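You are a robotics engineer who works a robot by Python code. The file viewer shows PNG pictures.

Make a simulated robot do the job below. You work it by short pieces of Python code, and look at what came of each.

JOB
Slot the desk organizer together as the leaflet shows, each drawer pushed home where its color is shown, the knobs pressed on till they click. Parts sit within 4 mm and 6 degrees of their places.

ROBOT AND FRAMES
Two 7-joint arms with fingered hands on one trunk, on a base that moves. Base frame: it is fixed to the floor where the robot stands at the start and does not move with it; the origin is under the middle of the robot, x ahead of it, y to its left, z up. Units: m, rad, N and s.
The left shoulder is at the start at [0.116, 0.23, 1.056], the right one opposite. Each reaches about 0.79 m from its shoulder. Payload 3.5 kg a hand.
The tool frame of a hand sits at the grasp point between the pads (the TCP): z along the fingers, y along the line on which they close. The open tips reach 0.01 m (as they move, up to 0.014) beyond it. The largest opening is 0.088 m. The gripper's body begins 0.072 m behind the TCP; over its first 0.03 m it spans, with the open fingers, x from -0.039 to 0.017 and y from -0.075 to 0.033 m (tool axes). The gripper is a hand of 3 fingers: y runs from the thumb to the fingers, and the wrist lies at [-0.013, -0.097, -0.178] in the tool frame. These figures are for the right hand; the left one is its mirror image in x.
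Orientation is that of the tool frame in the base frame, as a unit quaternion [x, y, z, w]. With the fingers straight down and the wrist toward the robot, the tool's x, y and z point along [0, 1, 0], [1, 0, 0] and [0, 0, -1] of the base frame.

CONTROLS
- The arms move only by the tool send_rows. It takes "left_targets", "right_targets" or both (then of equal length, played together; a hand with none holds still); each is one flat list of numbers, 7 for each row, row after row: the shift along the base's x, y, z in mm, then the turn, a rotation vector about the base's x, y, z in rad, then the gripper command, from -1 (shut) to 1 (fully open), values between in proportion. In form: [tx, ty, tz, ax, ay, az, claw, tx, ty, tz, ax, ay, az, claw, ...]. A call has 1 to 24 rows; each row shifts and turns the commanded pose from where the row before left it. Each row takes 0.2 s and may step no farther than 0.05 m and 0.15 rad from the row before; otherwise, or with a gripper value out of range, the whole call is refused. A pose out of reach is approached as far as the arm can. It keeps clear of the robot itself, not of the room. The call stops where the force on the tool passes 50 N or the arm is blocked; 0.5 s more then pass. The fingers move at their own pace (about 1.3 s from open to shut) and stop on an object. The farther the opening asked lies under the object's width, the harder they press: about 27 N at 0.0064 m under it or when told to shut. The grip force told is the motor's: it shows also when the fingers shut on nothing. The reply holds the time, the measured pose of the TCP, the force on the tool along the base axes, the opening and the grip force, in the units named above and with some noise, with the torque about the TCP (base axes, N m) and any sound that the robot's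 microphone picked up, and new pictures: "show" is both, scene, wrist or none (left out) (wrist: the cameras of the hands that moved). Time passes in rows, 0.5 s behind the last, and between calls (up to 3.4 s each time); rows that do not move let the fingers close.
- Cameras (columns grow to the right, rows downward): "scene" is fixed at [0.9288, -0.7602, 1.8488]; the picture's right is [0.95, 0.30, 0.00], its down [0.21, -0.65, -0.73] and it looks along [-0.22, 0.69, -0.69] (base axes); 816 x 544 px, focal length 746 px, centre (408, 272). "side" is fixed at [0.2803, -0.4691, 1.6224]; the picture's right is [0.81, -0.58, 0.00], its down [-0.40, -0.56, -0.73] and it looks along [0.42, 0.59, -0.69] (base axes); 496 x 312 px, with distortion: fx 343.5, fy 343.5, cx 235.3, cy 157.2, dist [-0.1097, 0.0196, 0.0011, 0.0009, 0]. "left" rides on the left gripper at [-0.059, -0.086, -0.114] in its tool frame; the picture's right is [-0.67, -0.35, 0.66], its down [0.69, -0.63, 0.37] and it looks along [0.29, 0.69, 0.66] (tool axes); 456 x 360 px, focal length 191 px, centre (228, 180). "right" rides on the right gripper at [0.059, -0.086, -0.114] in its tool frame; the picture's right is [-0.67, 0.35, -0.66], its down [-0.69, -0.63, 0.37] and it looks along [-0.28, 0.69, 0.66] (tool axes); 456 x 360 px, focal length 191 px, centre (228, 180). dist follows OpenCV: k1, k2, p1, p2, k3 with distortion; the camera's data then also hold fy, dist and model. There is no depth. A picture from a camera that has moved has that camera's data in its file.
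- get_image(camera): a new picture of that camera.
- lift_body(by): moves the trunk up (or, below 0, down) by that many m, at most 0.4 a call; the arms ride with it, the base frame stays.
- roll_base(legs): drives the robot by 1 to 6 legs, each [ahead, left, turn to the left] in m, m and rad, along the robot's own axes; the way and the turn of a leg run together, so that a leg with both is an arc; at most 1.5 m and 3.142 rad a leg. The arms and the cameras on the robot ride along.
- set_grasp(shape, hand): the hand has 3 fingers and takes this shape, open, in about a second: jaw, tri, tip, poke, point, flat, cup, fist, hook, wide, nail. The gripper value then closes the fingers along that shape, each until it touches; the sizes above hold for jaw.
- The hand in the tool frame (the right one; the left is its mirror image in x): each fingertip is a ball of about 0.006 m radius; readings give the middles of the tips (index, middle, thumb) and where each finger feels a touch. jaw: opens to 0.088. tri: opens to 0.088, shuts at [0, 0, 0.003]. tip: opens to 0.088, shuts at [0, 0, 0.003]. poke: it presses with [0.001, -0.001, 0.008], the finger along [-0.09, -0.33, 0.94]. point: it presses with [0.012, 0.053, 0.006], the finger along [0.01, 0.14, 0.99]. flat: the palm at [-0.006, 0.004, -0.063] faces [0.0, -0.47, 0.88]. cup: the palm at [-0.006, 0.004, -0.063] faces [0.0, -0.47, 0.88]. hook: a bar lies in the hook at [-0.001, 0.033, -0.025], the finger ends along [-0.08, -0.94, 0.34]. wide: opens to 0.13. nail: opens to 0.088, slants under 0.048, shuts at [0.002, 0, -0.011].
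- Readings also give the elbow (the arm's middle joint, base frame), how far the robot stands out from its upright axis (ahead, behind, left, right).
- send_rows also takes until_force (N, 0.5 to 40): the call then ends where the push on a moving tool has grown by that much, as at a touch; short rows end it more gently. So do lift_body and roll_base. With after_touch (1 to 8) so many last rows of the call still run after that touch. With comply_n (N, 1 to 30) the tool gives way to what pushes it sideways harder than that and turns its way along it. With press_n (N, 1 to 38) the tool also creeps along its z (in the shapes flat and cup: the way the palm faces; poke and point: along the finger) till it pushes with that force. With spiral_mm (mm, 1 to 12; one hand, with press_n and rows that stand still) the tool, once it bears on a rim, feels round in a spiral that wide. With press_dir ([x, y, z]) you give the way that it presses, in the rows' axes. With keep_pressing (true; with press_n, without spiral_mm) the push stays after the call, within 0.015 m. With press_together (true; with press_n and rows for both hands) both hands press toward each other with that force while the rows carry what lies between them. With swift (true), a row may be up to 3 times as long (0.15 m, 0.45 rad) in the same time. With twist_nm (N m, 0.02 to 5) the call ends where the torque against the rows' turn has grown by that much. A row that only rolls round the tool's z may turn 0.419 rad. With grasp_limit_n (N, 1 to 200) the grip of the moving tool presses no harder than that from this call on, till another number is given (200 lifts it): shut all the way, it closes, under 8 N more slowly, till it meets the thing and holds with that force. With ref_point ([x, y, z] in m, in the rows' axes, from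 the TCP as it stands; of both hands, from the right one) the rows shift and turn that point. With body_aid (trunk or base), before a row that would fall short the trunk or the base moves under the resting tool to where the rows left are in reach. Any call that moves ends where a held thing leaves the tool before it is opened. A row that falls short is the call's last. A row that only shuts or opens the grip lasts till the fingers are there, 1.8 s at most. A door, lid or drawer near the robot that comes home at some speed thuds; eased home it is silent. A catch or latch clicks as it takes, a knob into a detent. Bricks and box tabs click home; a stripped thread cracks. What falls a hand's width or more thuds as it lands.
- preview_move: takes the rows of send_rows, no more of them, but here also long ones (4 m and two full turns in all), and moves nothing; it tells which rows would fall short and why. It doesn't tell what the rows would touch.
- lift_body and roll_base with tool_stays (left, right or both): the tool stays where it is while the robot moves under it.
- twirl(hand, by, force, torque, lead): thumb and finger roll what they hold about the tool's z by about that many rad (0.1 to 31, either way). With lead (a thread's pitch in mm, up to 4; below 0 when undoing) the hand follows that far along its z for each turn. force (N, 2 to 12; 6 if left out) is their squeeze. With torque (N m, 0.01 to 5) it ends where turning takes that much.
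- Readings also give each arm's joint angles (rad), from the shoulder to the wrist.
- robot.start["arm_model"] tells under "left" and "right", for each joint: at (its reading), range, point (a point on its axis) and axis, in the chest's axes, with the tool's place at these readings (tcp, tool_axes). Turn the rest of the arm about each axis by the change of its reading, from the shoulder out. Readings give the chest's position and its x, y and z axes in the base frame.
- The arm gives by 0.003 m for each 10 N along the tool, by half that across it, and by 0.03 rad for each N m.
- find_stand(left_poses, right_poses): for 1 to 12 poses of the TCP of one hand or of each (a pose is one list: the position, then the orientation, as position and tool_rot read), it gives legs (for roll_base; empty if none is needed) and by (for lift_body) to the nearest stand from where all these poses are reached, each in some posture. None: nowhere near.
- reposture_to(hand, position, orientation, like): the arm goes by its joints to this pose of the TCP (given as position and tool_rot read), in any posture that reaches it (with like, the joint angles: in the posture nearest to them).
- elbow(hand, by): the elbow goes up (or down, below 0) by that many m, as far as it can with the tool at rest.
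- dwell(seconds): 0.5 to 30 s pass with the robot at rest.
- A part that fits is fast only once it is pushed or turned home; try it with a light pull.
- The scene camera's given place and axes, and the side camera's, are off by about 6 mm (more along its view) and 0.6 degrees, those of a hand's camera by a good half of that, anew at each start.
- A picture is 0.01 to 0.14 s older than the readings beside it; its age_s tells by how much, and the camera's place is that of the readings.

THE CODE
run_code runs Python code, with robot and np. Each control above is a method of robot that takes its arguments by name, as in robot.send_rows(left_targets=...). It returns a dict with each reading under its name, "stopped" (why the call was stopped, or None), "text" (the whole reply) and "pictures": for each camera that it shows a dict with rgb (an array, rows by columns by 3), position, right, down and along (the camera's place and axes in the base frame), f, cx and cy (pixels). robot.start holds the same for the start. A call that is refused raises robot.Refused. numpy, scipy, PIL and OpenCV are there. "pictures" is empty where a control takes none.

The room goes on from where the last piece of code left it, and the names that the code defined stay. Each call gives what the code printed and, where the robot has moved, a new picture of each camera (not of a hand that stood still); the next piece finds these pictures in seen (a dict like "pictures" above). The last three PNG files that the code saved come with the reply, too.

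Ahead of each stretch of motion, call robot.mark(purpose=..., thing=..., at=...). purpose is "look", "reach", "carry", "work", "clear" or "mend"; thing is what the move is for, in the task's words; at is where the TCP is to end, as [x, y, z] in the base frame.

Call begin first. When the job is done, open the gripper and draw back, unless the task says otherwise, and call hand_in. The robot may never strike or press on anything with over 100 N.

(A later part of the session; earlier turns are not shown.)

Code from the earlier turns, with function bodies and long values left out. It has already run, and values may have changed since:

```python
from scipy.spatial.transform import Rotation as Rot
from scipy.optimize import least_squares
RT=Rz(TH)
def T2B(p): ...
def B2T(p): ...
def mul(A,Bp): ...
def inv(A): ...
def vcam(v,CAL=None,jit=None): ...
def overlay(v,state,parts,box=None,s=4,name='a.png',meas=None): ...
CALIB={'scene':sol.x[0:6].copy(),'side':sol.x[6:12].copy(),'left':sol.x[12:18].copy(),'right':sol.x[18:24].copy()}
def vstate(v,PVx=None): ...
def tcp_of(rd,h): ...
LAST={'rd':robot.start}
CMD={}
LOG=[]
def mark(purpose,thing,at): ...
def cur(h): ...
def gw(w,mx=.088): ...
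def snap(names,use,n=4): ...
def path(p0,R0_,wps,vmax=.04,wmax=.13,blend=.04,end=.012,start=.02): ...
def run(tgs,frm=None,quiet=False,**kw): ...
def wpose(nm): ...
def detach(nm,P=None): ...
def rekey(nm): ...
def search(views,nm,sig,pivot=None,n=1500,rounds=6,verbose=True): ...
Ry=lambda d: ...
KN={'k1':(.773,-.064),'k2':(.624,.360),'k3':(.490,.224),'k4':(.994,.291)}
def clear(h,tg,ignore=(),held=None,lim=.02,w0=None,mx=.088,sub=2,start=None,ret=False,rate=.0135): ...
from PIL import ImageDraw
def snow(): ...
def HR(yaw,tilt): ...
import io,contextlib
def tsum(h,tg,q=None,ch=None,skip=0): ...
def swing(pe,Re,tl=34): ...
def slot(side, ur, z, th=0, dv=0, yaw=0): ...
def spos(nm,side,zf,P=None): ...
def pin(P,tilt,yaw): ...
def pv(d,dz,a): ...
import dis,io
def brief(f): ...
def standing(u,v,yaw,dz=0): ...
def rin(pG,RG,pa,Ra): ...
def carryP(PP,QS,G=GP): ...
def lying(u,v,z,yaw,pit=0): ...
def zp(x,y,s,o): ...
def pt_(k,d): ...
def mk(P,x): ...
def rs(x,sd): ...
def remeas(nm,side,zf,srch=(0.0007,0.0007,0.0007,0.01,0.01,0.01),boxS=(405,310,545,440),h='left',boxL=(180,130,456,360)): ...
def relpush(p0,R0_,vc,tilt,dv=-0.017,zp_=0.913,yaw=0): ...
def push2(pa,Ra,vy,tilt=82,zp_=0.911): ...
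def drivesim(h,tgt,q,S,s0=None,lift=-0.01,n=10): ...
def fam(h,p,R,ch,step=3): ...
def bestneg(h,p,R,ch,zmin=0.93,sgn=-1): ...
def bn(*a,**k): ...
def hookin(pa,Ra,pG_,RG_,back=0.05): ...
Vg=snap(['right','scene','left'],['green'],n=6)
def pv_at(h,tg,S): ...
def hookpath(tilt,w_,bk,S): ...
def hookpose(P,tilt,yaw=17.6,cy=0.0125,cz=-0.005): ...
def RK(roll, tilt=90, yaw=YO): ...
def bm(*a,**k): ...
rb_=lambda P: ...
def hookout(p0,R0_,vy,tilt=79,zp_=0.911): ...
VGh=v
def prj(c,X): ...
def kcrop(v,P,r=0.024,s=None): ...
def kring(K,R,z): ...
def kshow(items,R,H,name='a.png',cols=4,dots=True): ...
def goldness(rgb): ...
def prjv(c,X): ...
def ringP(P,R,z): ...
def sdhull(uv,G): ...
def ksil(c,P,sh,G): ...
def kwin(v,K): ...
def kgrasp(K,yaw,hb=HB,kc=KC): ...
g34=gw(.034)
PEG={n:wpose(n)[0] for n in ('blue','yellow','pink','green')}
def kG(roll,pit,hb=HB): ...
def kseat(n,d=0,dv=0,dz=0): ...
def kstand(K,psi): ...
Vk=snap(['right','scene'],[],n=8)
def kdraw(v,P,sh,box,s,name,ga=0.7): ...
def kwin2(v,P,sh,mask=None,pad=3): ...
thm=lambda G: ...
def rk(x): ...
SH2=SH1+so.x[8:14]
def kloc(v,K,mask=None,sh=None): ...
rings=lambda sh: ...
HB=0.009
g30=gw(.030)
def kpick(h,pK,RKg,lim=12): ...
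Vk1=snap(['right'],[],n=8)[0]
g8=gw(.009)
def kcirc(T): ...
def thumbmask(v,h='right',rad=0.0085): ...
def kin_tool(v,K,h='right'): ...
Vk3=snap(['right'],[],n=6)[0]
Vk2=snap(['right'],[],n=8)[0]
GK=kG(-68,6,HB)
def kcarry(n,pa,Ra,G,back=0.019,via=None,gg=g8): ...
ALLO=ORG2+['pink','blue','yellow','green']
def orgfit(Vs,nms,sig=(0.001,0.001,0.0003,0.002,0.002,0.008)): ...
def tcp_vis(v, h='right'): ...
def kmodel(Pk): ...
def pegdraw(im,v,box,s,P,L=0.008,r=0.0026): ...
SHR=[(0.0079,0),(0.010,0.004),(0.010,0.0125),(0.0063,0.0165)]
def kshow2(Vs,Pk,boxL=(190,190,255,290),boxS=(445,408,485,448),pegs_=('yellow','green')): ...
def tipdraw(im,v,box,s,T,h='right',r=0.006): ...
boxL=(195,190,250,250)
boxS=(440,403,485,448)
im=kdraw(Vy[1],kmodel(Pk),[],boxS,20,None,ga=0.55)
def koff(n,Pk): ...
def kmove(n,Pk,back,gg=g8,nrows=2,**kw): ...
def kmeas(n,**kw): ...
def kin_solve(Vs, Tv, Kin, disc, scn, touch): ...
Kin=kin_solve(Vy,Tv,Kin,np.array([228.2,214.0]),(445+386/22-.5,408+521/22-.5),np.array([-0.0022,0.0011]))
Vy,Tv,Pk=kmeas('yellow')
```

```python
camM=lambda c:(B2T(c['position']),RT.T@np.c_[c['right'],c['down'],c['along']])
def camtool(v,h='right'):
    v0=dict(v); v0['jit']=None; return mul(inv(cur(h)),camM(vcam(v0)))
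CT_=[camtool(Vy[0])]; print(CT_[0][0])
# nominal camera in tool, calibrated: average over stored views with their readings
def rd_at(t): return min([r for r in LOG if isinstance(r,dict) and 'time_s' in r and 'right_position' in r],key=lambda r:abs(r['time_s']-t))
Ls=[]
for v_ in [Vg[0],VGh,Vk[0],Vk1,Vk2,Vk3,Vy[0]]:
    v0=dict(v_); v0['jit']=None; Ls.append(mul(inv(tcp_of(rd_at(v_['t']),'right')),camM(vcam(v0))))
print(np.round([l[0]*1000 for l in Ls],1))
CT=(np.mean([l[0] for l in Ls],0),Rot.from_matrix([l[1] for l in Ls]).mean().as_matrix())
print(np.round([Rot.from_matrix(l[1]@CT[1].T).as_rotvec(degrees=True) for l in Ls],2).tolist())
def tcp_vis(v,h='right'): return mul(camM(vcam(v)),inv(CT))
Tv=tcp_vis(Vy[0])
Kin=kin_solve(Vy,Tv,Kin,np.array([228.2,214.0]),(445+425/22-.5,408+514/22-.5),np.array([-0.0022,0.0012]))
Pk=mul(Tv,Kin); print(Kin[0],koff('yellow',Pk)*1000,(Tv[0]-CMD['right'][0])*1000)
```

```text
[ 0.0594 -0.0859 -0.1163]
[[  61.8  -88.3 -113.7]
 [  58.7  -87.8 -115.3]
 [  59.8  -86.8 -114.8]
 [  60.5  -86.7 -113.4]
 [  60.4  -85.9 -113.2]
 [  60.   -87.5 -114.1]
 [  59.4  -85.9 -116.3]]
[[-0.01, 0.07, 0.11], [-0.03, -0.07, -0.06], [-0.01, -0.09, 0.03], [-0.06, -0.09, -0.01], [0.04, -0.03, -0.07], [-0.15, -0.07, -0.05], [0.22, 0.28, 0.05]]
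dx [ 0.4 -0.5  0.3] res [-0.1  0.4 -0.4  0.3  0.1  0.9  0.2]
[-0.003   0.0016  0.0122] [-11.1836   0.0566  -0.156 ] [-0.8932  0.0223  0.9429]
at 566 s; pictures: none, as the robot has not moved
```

```python
mark('work','knob',mul(kseat('yellow'),GK)[0])
p_0,R_0=CMD['right']; ax=wpose('yellow')[1][:,0]
rd=run({'right':[(p_0+ax*d,R_0,g8) for d in np.arange(0.002,0.0141,0.002)]},until_force=3)
print('cmd travel',(CMD['right'][0]-p_0)@ax*1000, rd['right_touch']); print([l for l in rd['text'].split('\n') if 'sound' in l or 'click' in l])
Vy,Tv,Pk=kmeas('yellow')
```

```text
STOPPED: stopped in row 7 (right hand): the force on the tool changed by as much as was asked; the commanded pose now lies on the row's line, as far along as the tool got
right p [ 0.7916 -0.2551  0.8615] y [-0.026  0.929 -0.37 ] z [ 0.993 -0.017 -0.113] F [-1.3 -1.2  1.4] M [-0.01 -0.04  0.02] w 0.0155 gf 8.2
   q [ 1.05  1.46 -0.96  1.56 -0.33  0.35 -0.2 ] el [ 0.344 -0.392  1.008] tips [[0.0039, 0.0117, 0.0031], [-0.0088, 0.0124, 0.0036], [0.0005, -0.0124, 0.0019]]
  > right_touch: [[0.0031, 0.0091, 0.003], [-0.007, 0.0089, 0.0026], [0.0004, -0.0085, 0.0025]]
  > right joints allow a turn about the tool's z of: [2.793, -0.524]
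  > heard: snap
  > stopped in row 7 (right hand): the force on the tool changed by as much as was asked; the commanded pose now lies on the row's line, as far along as the tool got
   err mm [-3.2  0.6 -0.2] deg [ 0.15  0.49 -0.33]
cmd travel 13.999999999999998 [[0.0031, 0.0091, 0.003], [-0.007, 0.0089, 0.0026], [0.0004, -0.0085, 0.0025]]
[]
views: [('right', 489, 0.24), ('scene', 289, 0.19)]
yellow#474 [ 0.8037 -0.2535  0.8637] rv [-0.  -0.  -0.7] moved [ 0.3 -0.3 -0.   0.   0.   0. ] sd [0.4 0.3 0.1 0.1 0.1 0.2]
jit [ 0.4  0.2 -0.4  0.2 -1.6  0.4]
knob rel peg [-1.1 -0.2 -0.8] axis [ 1.    -0.004 -0.008] vis-cmd [-4.6 -0.3  0.4]
at 568 s; pictures: scene, right, side, a.png, b.png
```

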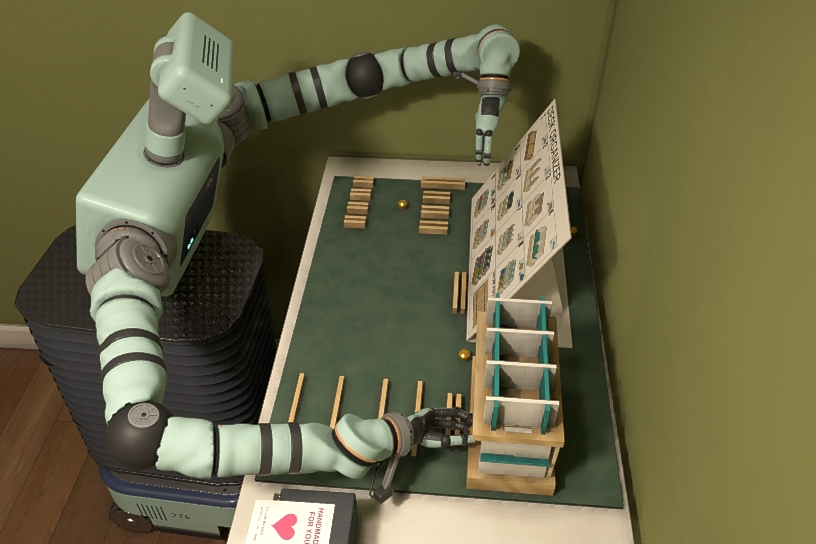

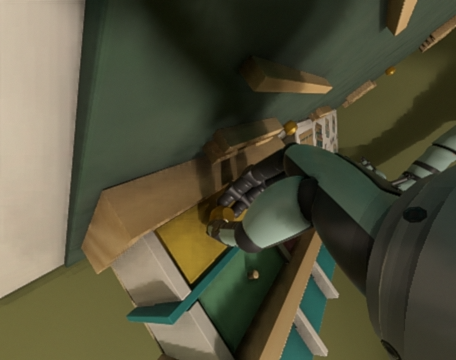

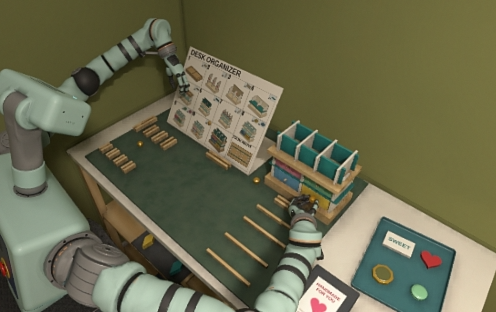

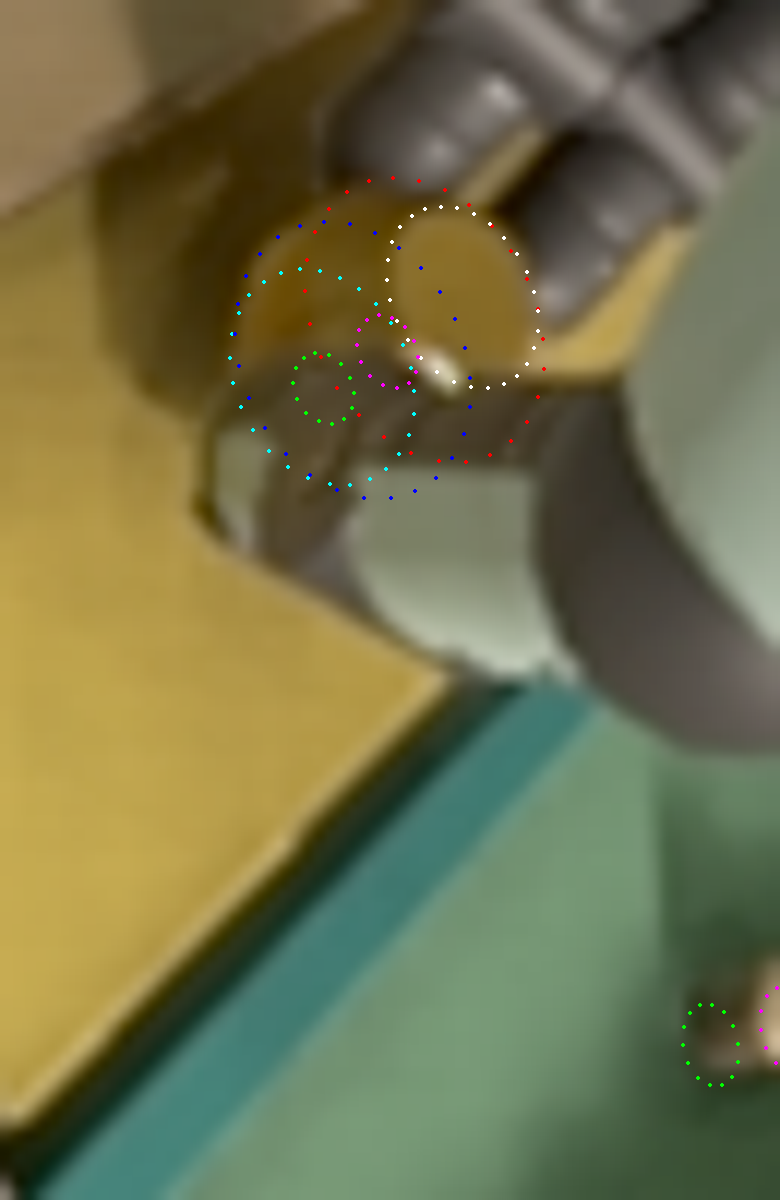

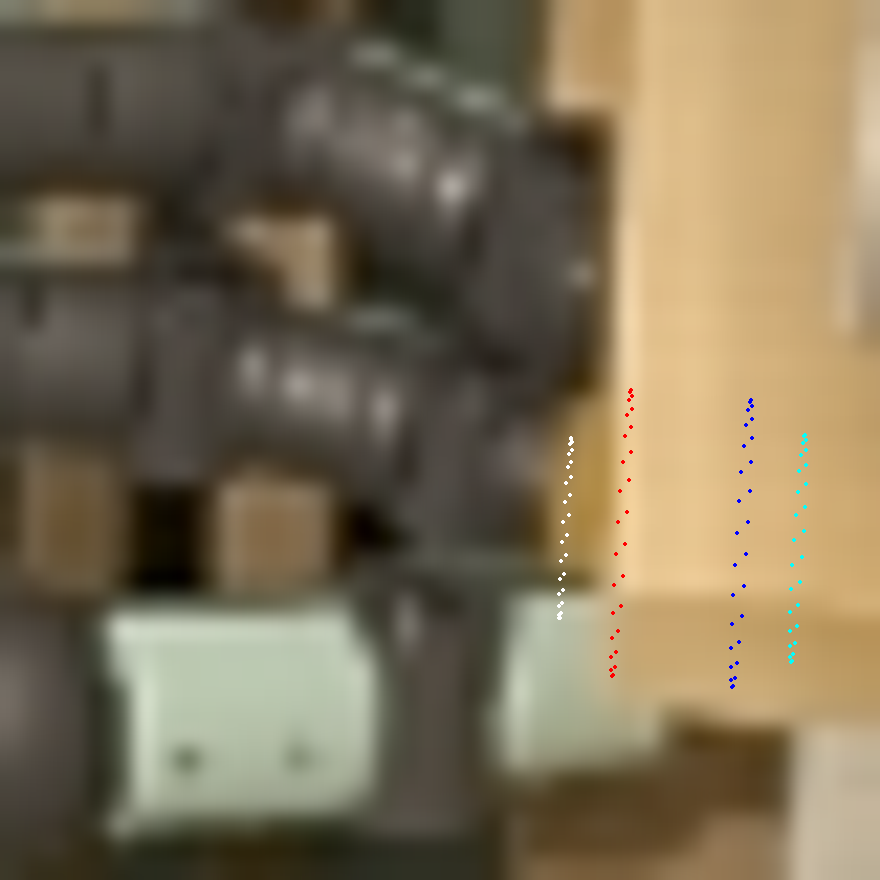

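```python
s_=io.StringIO()
with contextlib.redirect_stdout(s_): dis.dis(run)
print(' '.join(l.split()[-1] for l in s_.getvalue().split('\n') if l.strip().endswith(')'))[:2500])
print(rd['text'][-500:])
```

```text
NULL) 44>) (tgs) NULL|self) (n) (rows) (tgs) NULL|self) L4) t) NULL) (t) (t) (-1) (n) NULL) (t) (-) (*) (+) frm) L2) NULL|self) (h) L3) NULL) (h) R0_) NULL) R0_) (t) h) (t) (-1) (2) (GRIP) (h) (t) (-1) (None) (2) (CMD) (h) L1) NULL) (np) NULL|self) (n) (24) (/) (k) NULL) (np) NULL|self) k) (/) (per) NULL) (0) per) L11) (i) (robot) (send_rows) (()) (rows) (h) L8) h) ('_targets') (+) h) (7) (i) (*) (7) per) (+) (*) L7) (h) (kw) (rd) NULL) (rd) (m) (rd) NULL|self) ('stopped') L10) L5) L12) (quiet) L15) NULL) (m) NULL) (tgs) (tgs) L14) (h) NULL) (h) (p) (R) NULL) mm') (p) (CMD) (h) (0) (-) (1000.0) (*) NULL|self) (1) ('deg') (np) NULL|self) (Rot) NULL|self) (R) (CMD) (h) (1) (T) (@) NULL|self) NULL|self) (2) L13) (m) (h) (.0) L3) (t) NULL) (t) L2) (None) (INTRINSIC_STOPITERATION_ERROR)
ht joints allow a turn about the tool's z of: [2.793, -0.524]
trunk travel left (down, up): [-0.116, 0.339]
robot x, y, heading: [0.0907, 0.1571, 0.151]
stands out: [0.718, 0.239, 0.425, 0.572]
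chest position: [0.1547, 0.1632, 1.0268]
chest axes: [[0.943, 0.1431, -0.3006], [-0.1498, 0.9887, 0.0007], [0.2973, 0.0444, 0.9538]]
heard: snap
stopped in row 7 (right hand): the force on the tool changed by as much as was asked; the commanded pose now lies on the row's line, as far along as the tool got
at 568 s; pictures: none, as the robot has not moved
```

```python
def relmove(h,ds,gg,**kw):
    p,R=cur(h); return run({h:[(p+np.array(d),R,gg) for d in ds]},**kw)
def heard(rd): return [l for l in rd['text'].split('\n') if l.startswith('heard')]
def drawer_u(n,guess):
    for k_ in ALLO: rekey(k_)
    P=wpose(n); detach(n,(P[0]+P[1][:,0]*guess,P[1]))
    Vs=snap(['right','scene'],ALLO,n=6)
    search(Vs[:1],n,(0.002,0.0004,0.0002,0.001,0.001,0.002),pivot=(0,0,0),verbose=False)
    orgfit(Vs,[n],sig=(0.002,0.0005,0.0003,0.001,0.001,0.004))
    overlay(Vs[0],vstate(Vs[0]),ALLO,box=(100,130,330,360),s=4,name='a.png')
    Pk=mul(tcp_vis(Vs[0]),Kin); print('knob rel peg',np.round(koff(n,Pk)*1000,1)); return Vs
rd=relmove('right',[-ax*0.003,-ax*0.006],g8,until_force=4)
Vs=drawer_u('yellow',-0.005)
```

```text
right p [ 0.7839 -0.2556  0.8624] y [-0.026  0.929 -0.37 ] z [ 0.993 -0.017 -0.113] F [-0.1 -0.7  1.1] M [ 0.02 -0.04 -0.04] w 0.0155 gf 5.4
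   q [ 1.02  1.48 -0.94  1.59 -0.32  0.34 -0.21] el [ 0.336 -0.398  1.011] tips [[0.005, 0.0114, 0.0036], [-0.0093, 0.0126, 0.0032], [0.0012, -0.0125, 0.002]]
  > right_touch: [[0.0036, 0.009, 0.0032], [-0.0067, 0.01, 0.0042], [0.0005, -0.0093, 0.0021]]
  > right joints allow a turn about the tool's z of: [2.793, -0.349]
   err mm [-1.7 -0.5  0.9] deg [0. 0. 0.]
views: [('right', 463, 0.33), ('scene', 293, 0.2)]
yellow#486 [ 0.7979 -0.2536  0.8639] rv [-0.  -0.  -0.7] moved [-0.2 -0.2 -0.  -0.  -0.   0. ] sd [0.6 0.3 0.2 0.1 0.1 0.2]
jit [ 0.3 -0.5 -1.3  0.3  1.5  0.5]
knob rel peg [-1.2 -0.2 -0.5]
at 569 s; pictures: scene, right, side, a.png
```

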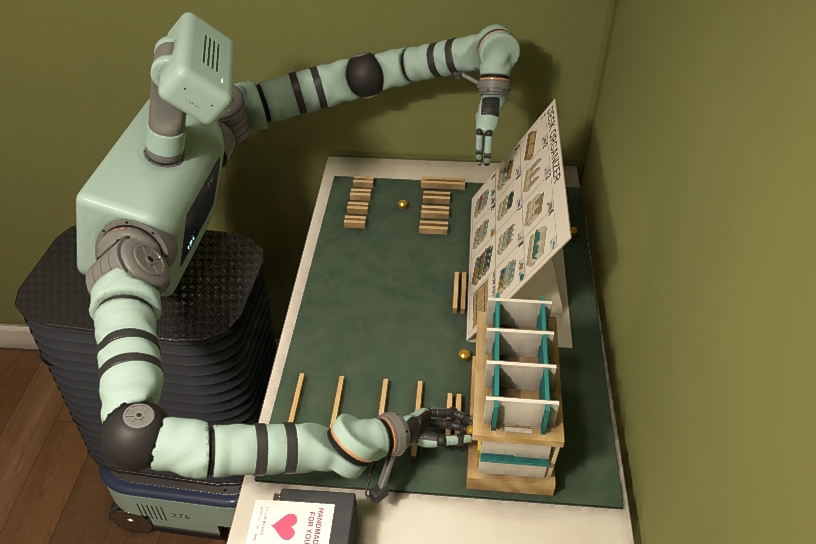

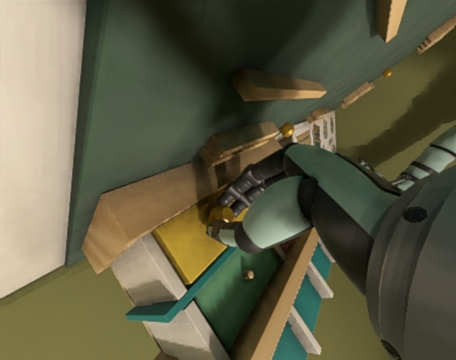

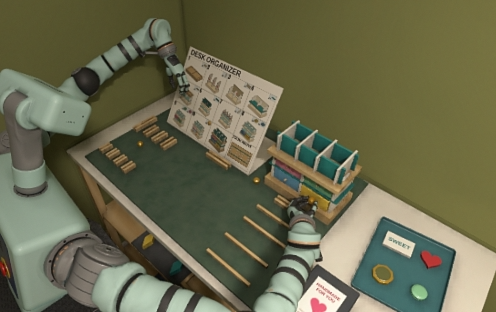

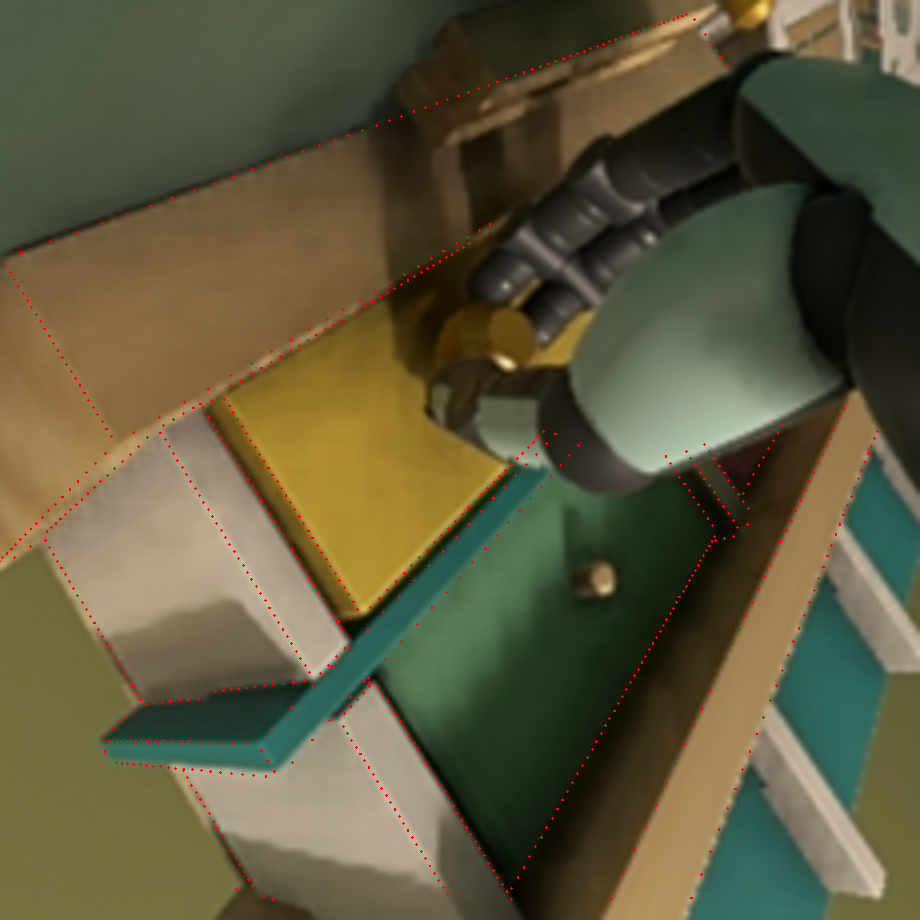

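```python
rd=relmove('right',[ax*d for d in (0.002,0.004,0.006,0.008,0.0095)],g8,until_force=3); print(heard(rd))
Vs=drawer_u('yellow',0.006)
del KN['k3']
g24=gw(.024)
def kleave(pa,Ra):
    return [(pa,Ra,g24),(pa+[0,0,0.0005],Ra,g24)],[(pa+[-0.018,0,0.001],Ra,g24),(pa+[-0.029,0.011,0.014],Ry(4)@Ra,g24),(pa+[-0.06,0.06,0.048],Ry(22)@Ra,g34)]
KC=np.array([-0.0012,0.0,0.003]); GKp=kG(-68,6,HB)
pa,Ra=cur('right')
for psi in (-30,-20,-10):
    pK,RKg=mul(kstand(KN['k2'],psi),GKp)
    t0_,w_=kleave(pa,Ra)
    tg=t0_+path(t0_[-1][0],Ra,w_+[(np.array([0.65,0.10,0.92]),HR(105,20),g34),(pK+[0,-0.03,0.05],RKg,g34),(pK+[0,0,0.022],RKg,g34)],vmax=0.045,wmax=0.12,blend=0.02,start=0.01,end=0.012)
    print(psi,len(tg),tsum('right',tg+[(pK,RKg,g34)])[0],pv_at('right',tg[::2]+[(pK,RKg,g34)],snow())); clear('right',tg,lim=.02)
```

```text
STOPPED: stopped in row 5 (right hand): the force on the tool changed by as much as was asked; the commanded pose now lies on the row's line, as far along as the tool got
right p [ 0.7895 -0.2569  0.8612] y [-0.027  0.929 -0.37 ] z [ 0.993 -0.017 -0.116] F [-0.9  0.1 -0.2] M [ 0.02 -0.02  0.03] w 0.015 gf 6.3
   q [ 1.04  1.47 -0.96  1.57 -0.33  0.35 -0.2 ] el [ 0.339 -0.393  1.008] tips [[0.0042, 0.012, 0.0029], [-0.0094, 0.0115, 0.0034], [0.0001, -0.0129, 0.0014]]
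  > right_touch: [[0.0034, 0.0089, 0.0032], [-0.0066, 0.0091, 0.0024], [-0.0005, -0.0095, 0.0023]]
  > right joints allow a turn about the tool's z of: [2.793, -0.524]
  > stopped in row 5 (right hand): the force on the tool changed by as much as was asked; the commanded pose now lies on the row's line, as far along as the tool got
   err mm [-3.9 -1.3 -1.2] deg [ 0.02  0.16 -0.03]
[]
views: [('right', 479, 0.27), ('scene', 289, 0.2)]
yellow#497 [ 0.8019 -0.254   0.8641] rv [-0.  -0.  -0.7] moved [-0.7  0.2  0.  -0.   0.  -0. ] sd [0.7 0.3 0.2 0.1 0.1 0.2]
jit [-0.4  0.3 -0.5  1.9  2.7 -0.2]
knob rel peg [-0.7  0.1 -0.8]
-30 22 margin 0.47 (q2@22) min|q6| 0.30 maxstep 0.34 err 0.2 elz 1.00 end [2.2, 0.1, -1.8, 1.0, -0.8, 0.7, 2.4] ok
right clear: base 0.4(idx@0), yellow 2.2(thumb@1), bbox 7.2(cam@3), k2 9.7(mid@21), holdB 12.6(idx@0), shelf 15.9(thumb@1)
-20 22 margin 0.41 (q2@22) min|q6| 0.30 maxstep 0.34 err 0.2 elz 1.00 end [2.1, 0.0, -1.8, 0.8, -0.8, 0.9, 2.1] ok
right clear: base 0.4(idx@0), yellow 2.2(thumb@1), bbox 7.2(cam@3), k2 10.0(thumb@21), holdB 12.6(idx@0), shelf 15.9(thumb@1)
-10 22 margin 0.30 (q2@22) min|q6| 0.30 maxstep 0.34 err 0.3 elz 1.00 end [2.1, -0.1, -1.7, 0.5, -0.8, 1.2, 1.8] ok
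right clear: base 0.4(idx@0), yellow 2.2(thumb@1), bbox 7.2(cam@3), k2 9.8(thumb@21), holdB 12.6(idx@0), shelf 15.9(thumb@1)
at 570 s; pictures: scene, right, side, a.png
```

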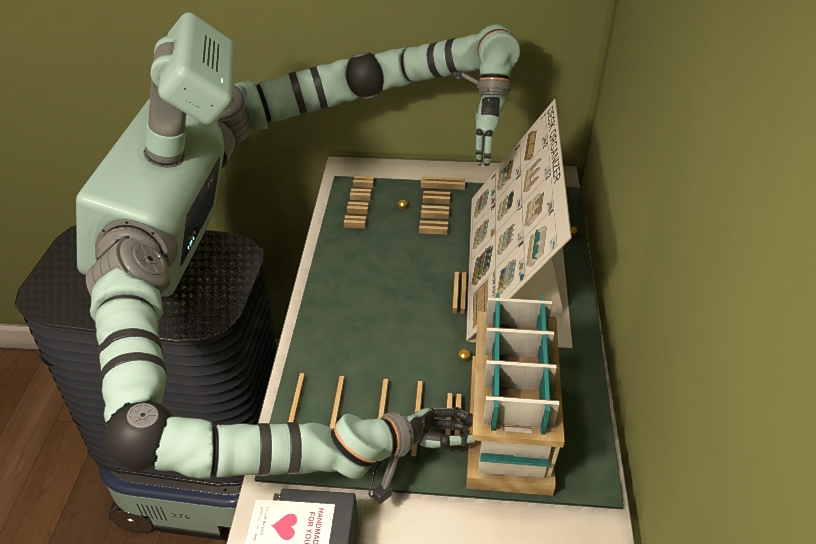

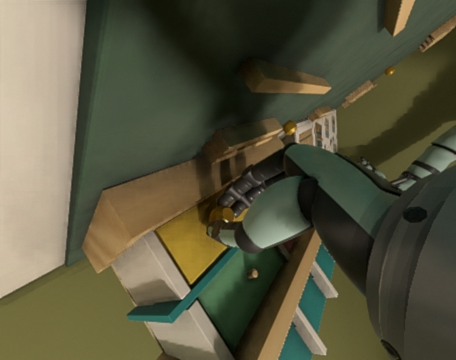

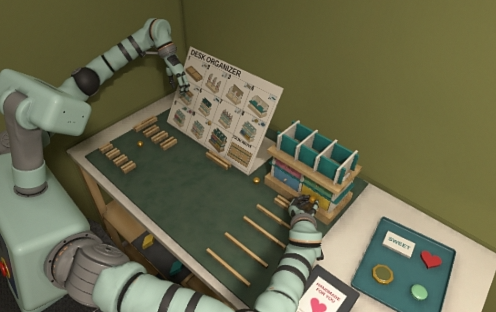

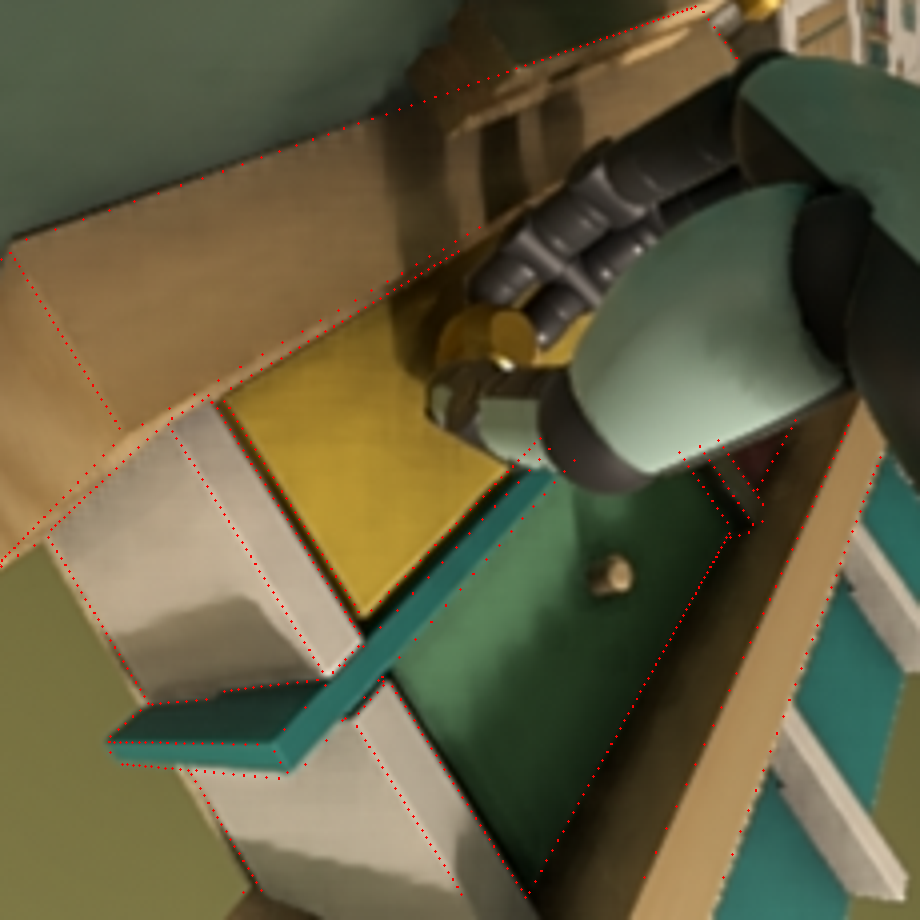

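```python
import inspect
mark('work','yellow drawer pushed home by its knob',cur('right')[0]+[0.0018,0,0])
rd=relmove('right',[(0.001,0,0),(0.0018,0,0),(0.0018,0,0),(0.0018,0,0)],g8)
print(rd['right_ft_force'],heard(rd))
print(list(PEG.keys()))
```

```text
right p [ 0.7911 -0.2553  0.8613] y [-0.027  0.929 -0.37 ] z [ 0.993 -0.017 -0.116] F [-3.2 -1.9  0.1] M [ 0.01 -0.   -0.01] w 0.0143 gf 8.0
   q [ 1.05  1.46 -0.96  1.56 -0.34  0.36 -0.2 ] el [ 0.343 -0.391  1.008] tips [[0.0042, 0.0106, 0.0025], [-0.0094, 0.0115, 0.0034], [-0.0006, -0.0141, 0.0028]]
  > left_mean force: [-0.18, -0.08, -0.19]
  > right_mean force: [-3.81, -2.49, 0.36]
  > right_touch: [[0.0038, 0.0075, 0.0035], [-0.0067, 0.0084, 0.0039], [0.0001, -0.0098, 0.0016]]
  > right joints allow a turn about the tool's z of: [2.793, -0.524]
   err mm [-0.2  1.6  0.1] deg [0. 0. 0.]
[-2.7, -2.5, 0.1] []
['blue', 'yellow', 'pink', 'green']
at 572 s; pictures: scene, side
```

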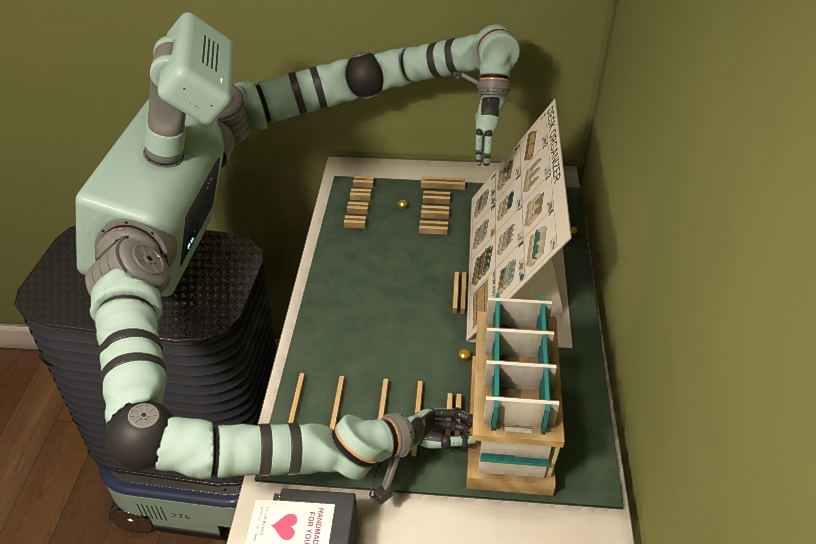

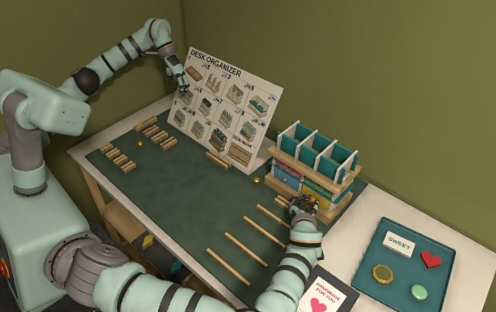

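```python
Vs=drawer_u('yellow',0.0015)
print(wpose('yellow')[0], wpose('blue')[0], wpose('pink')[0], wpose('green')[0])
pa,Ra=CMD['right'][:2]
t0_,w_=kleave(pa,Ra)
pK,RKg=mul(kstand(KN['k2'],-25),GKp)
tg=t0_+path(t0_[-1][0],Ra,w_+[(np.array([0.65,0.10,0.92]),HR(105,20),g34),(pK+[0,-0.03,0.05],RKg,g34),(pK+[0,0,0.022],RKg,g34)],vmax=0.045,wmax=0.12,blend=0.02,start=0.01,end=0.012)
print(len(tg)); clear('right',tg); print(tsum('right',tg)[0]); print(pv_at('right',tg[:24],snow()))
print(KN, pK)
```

```text
views: [('right', 470, 0.32), ('scene', 289, 0.2)]
yellow#508 [ 0.8045 -0.255   0.8642] rv [-0.  -0.  -0.7] moved [ 0.1 -0.  -0.4  0.   0.   0. ] sd [0.9 0.5 0.2 0.1 0.1 0.2]
jit [-0.6 -0.3  0.1 -0.9  1.1 -0.8]
knob rel peg [-2.   0.2 -1.3]
[ 0.8045 -0.255   0.8642] [ 0.8063 -0.1496  0.8635] [ 0.8065 -0.1486  0.9168] [ 0.8066 -0.2548  0.9167]
22
right clear: base -0.1(idx@0), yellow 2.9(thumb@1), bbox 8.3(cam@3), k2 9.9(thumb@21), holdB 12.6(idx@0), shelf 15.1(thumb@1)
margin 0.46 (q2@21) min|q6| 0.31 maxstep 0.34 err 0.2 elz 1.00 end [2.2, 0.1, -1.8, 0.9, -0.8, 0.9, 2.3]
ok
{'k1': (np.float64(0.7734561207604346), np.float64(-0.06060610495369839)), 'k2': (np.float64(0.6259642284538901), np.float64(0.36200343631354825)), 'k4': (np.float64(0.9920296299594282), np.float64(0.3046122132677769))} [0.6251 0.3619 0.8228]
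at 572 s; pictures: scene, side, a.png
```

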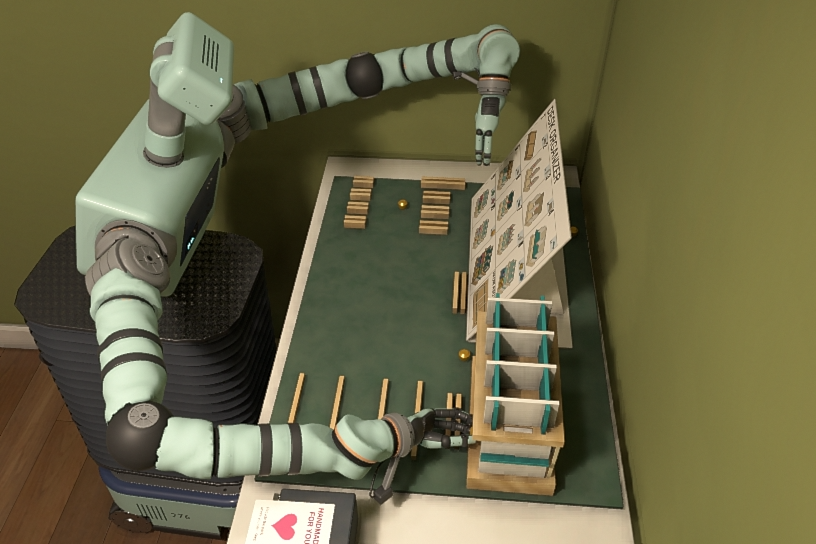

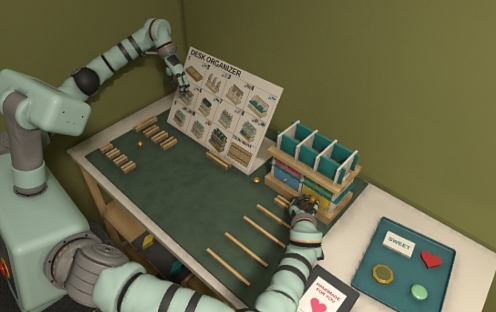

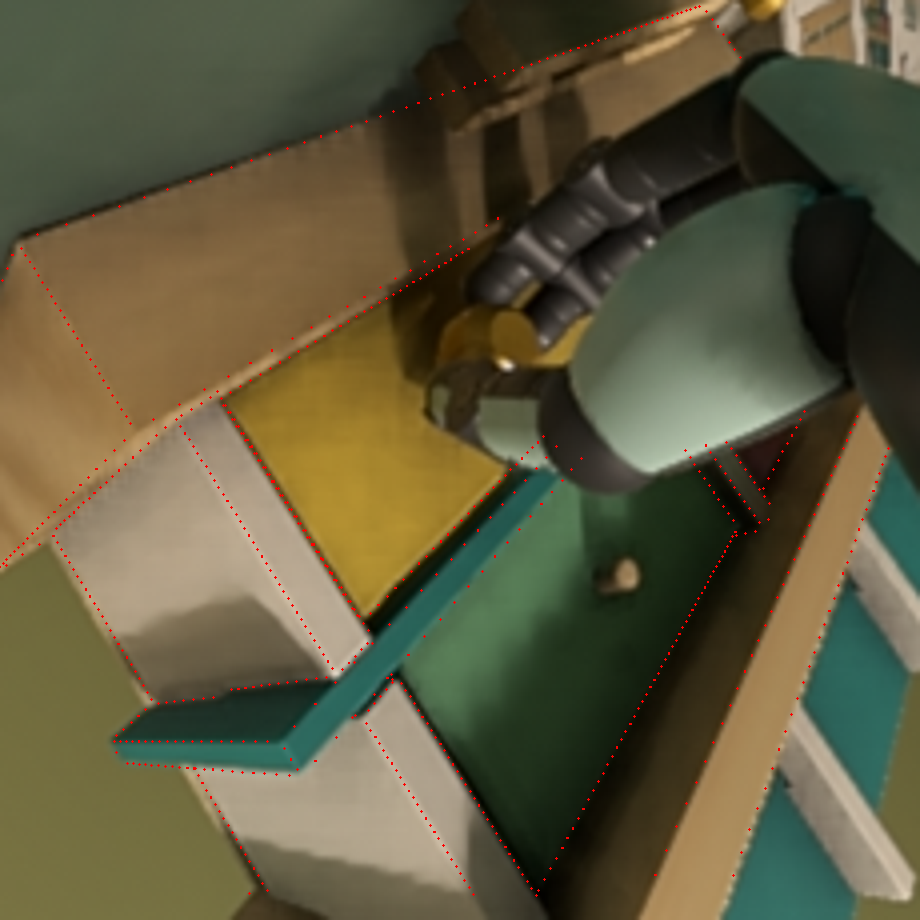

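```python
mark('clear','yellow drawer knob',tg[5][0])
rd=run({'right':tg[:6]},quiet=True); print(rd['stopped'],rd['right_ft_force'],heard(rd))
assert not rd['stopped']
mark('reach','knob for the blue drawer',pK)
rd=run({'right':tg[6:]})
```

```text
None [0.2, 0.0, -0.2] []
right p [0.6254 0.362  0.843 ] y [0.051 0.998 0.04 ] z [-0.097  0.045 -0.994] F [-1.4 -0.2  0. ] M [ 0.01  0.01 -0.02] w 0.0336 gf 0.1
   q [ 2.14  0.08 -1.71  0.93 -0.89  0.85  2.32] el [0.504 0.014 1.08 ] tips [[0.0052, 0.0219, 0.0025], [-0.0098, 0.0226, 0.0031], [0.0002, -0.0232, 0.0014]]
  > right joints allow a turn about the tool's z of: [0.0, -0.175]
   err mm [ 0.4  0.1 -1.8] deg [0.04 0.12 0.16]
at 577 s; pictures: scene, right, side
```

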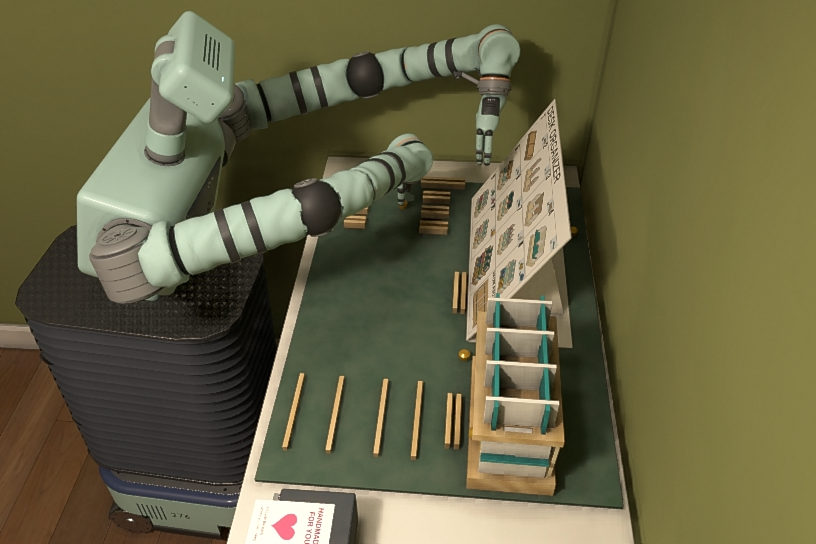

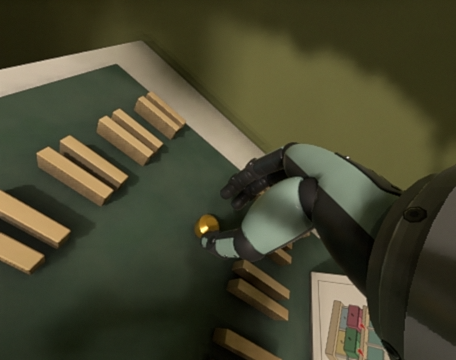

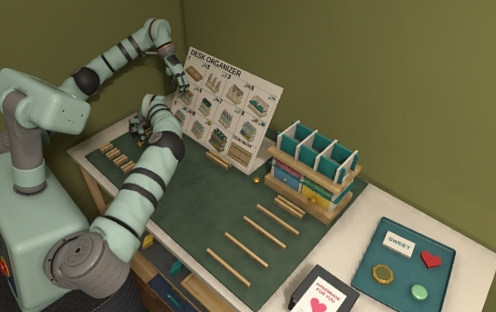

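```python
V=snap(['right'],[],n=8)[0]
K=kloc(V,KN['k2'],thumbmask(V)); print(K, np.round((K-np.array(KN['k2']))*1000,1))
Tv=tcp_vis(V); print('vis-cmd',np.round((Tv[0]-CMD['right'][0])*1000,1), 'cur-cmd',np.round((cur('right')[0]-CMD['right'][0])*1000,1))
print('knob in tool (vis)',np.round(Tv[1].T@(np.array([*K,0.8107+HB])-Tv[0])*1000,1))
_=kdraw(V,(np.array([*K,0.8107]),np.eye(3)),SH2,(180,200,240,260),14,'a.png')
```

```text
[0.6263 0.3619] [ 0.4 -0.1]
vis-cmd [ 0.7  0.8 -2.3] cur-cmd [ 0.4  0.1 -1.8]
knob in tool (vis) [-2.9 -1.7 22.6]
Traceback (most recent call last):
  File "code381", line 5, in <module>
    _=kdraw(V,(np.array([*K,0.8107]),np.eye(3)),SH2,(180,200,240,260),14,'a.png')
  File "code357", line 4, in kdraw
    for (R,z),col in zip(sh,('cyan','blue','red','white','magenta')):
        ^^^^^
TypeError: cannot unpack non-iterable numpy.float64 object
at 577 s; pictures: none, as the robot has not moved
```

```python
_=kdraw(V,(np.array([*K,0.8107]),np.eye(3)),SHR,(180,200,240,260),14,'a.png')
d=np.array([*K,0.8107+HB])-(Tv[0]+Tv[1]@KC); print(np.round(d*1000,1))
d[2]+=0.0003
mark('reach','knob for the blue drawer',cur('right')[0]+d)
rd=relmove('right',[d*[0.7,0.7,0.35],d*[1,1,0.75],d*[1,1,0.95],d],g30,quiet=True); print(rd['stopped'],rd['right_ft_force'])
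V2=snap(['right'],[],n=6)[0]; K2=kloc(V2,K,thumbmask(V2)); Tv=tcp_vis(V2)
print(K2,'knob in tool (vis)',np.round(Tv[1].T@(np.array([*K2,0.8107+HB])-Tv[0])*1000,1),'first K',np.round(Tv[1].T@(np.array([*K,0.8107+HB])-Tv[0])*1000,1))
_=kdraw(V2,(np.array([*K2,0.8107]),np.eye(3)),SHR,(195,185,255,245),14,'b.png')
```

```text
[ -0.3  -0.9 -19.7]
None [-0.7, 0.1, -0.3]
[0.6257 0.3617] knob in tool (vis) [-1.8  0.4  4.2] first K [-2.5  0.6  4.1]
at 579 s; pictures: scene, right, side, a.png, b.png
```

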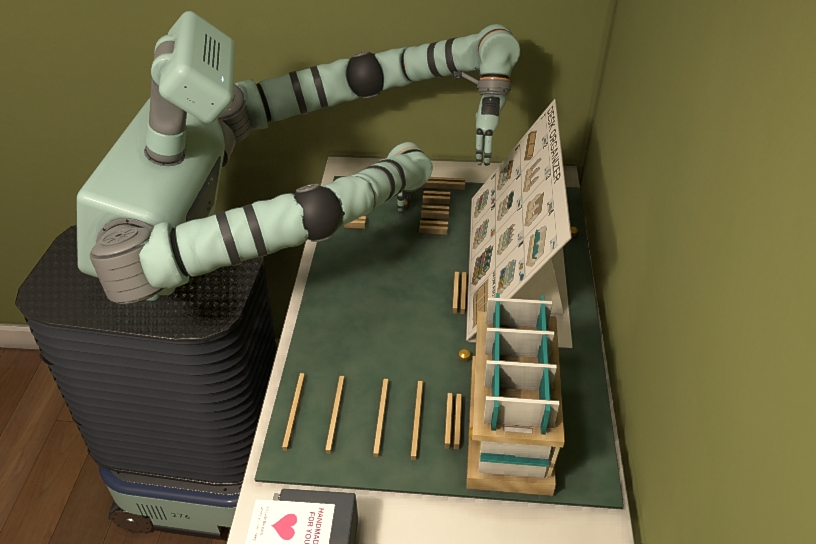

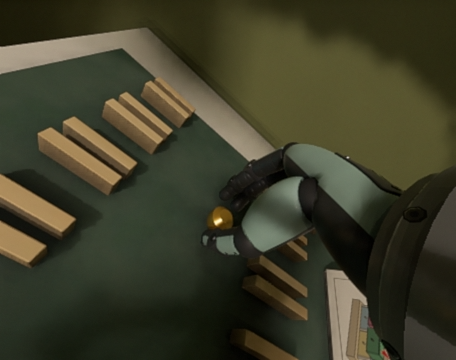

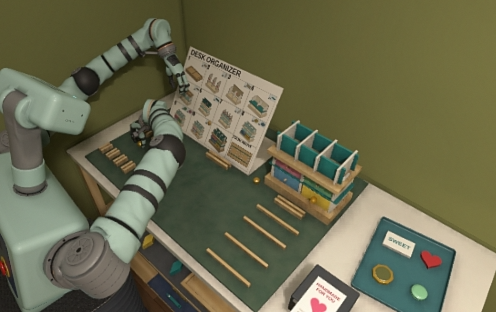

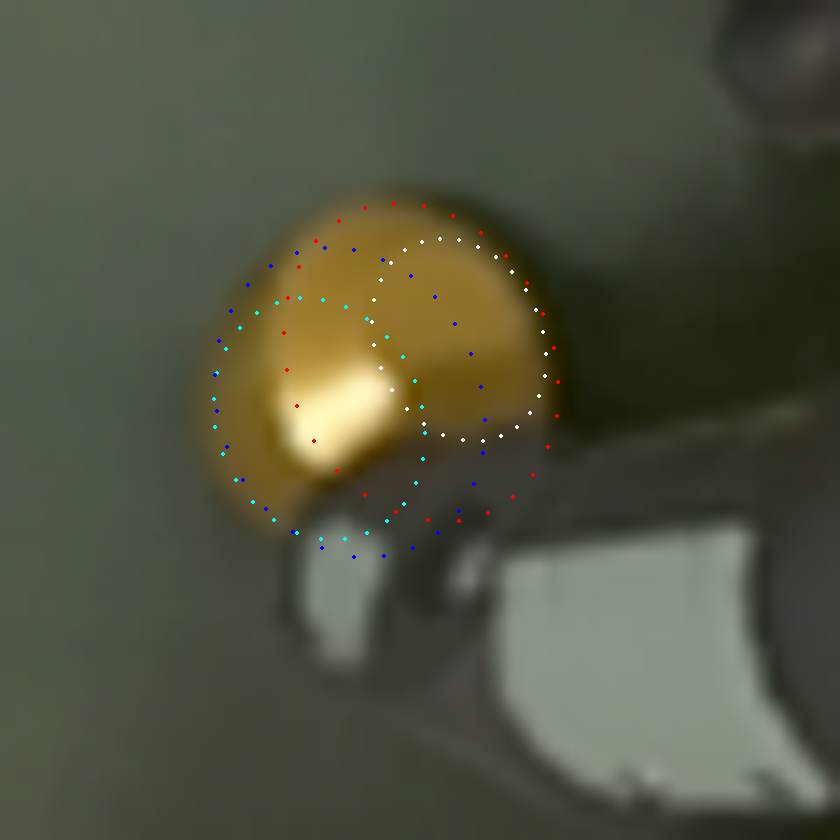

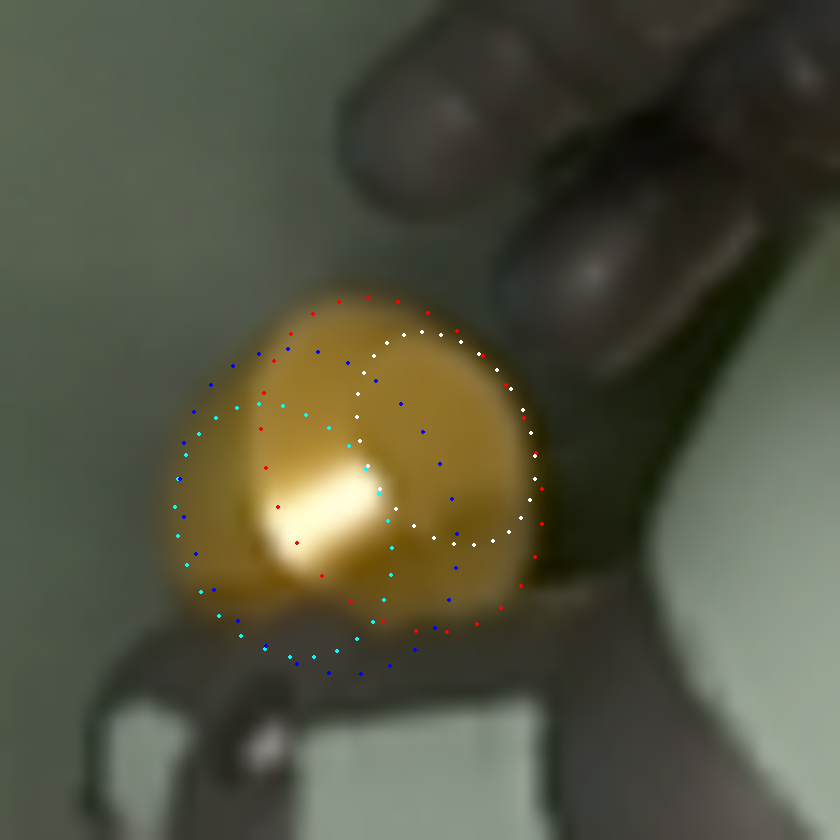

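```python
d=np.array([0,0,-0.001])
p,R=cur('right')
rd=run({'right':[(p+d,R,g30)]+[(p+d,R,g8)]*5},grasp_limit_n=8)
print(kcirc(rd['right_touch']) if len(rd.get('right_touch',[]))==3 and all(t is not None for t in rd['right_touch']) else rd.get('right_touch'))
V3=snap(['right'],[],n=6)[0]; Tv=tcp_vis(V3); K3=kloc(V3,K2,thumbmask(V3))
print(K3,'knob in tool (vis)',np.round(Tv[1].T@(np.array([*K3,0.8107+HB])-Tv[0])*1000,1))
_=kdraw(V3,(np.array([*K3,0.8107]),np.eye(3)),SHR,(195,185,255,245),14,'b.png')
```

```text
right p [0.624  0.3611 0.823 ] y [0.051 0.998 0.04 ] z [-0.097  0.045 -0.994] F [ 0.6 -0.6  0.8] M [-0.01  0.01  0.02] w 0.015 gf 7.8
   q [ 2.1   0.07 -1.72  0.93 -0.89  0.82  2.32] el [0.51  0.012 1.068] tips [[0.0056, 0.0105, 0.0024], [-0.0088, 0.0121, 0.0032], [0.0001, -0.0131, 0.0014]]
  > left_mean force: [-0.05, -0.04, 0.06]
  > right_mean force: [-0.33, -0.15, -0.03]
  > right_touch: [[0.0034, 0.0086, 0.0031], [-0.0072, 0.0082, 0.0046], [-0.0004, -0.0102, 0.0032]]
  > right joints allow a turn about the tool's z of: [0.175, -0.175]
   err mm [-1.3  0.3 -0.1] deg [0. 0. 0.]
(array([-0.0016, -0.0002]), np.float64(0.010090600988680825), np.float64(0.0036333333333333335))
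[0.6282 0.364 ] knob in tool (vis) [-2.6  2.8  3.1]
at 580 s; pictures: scene, right, side, b.png
```

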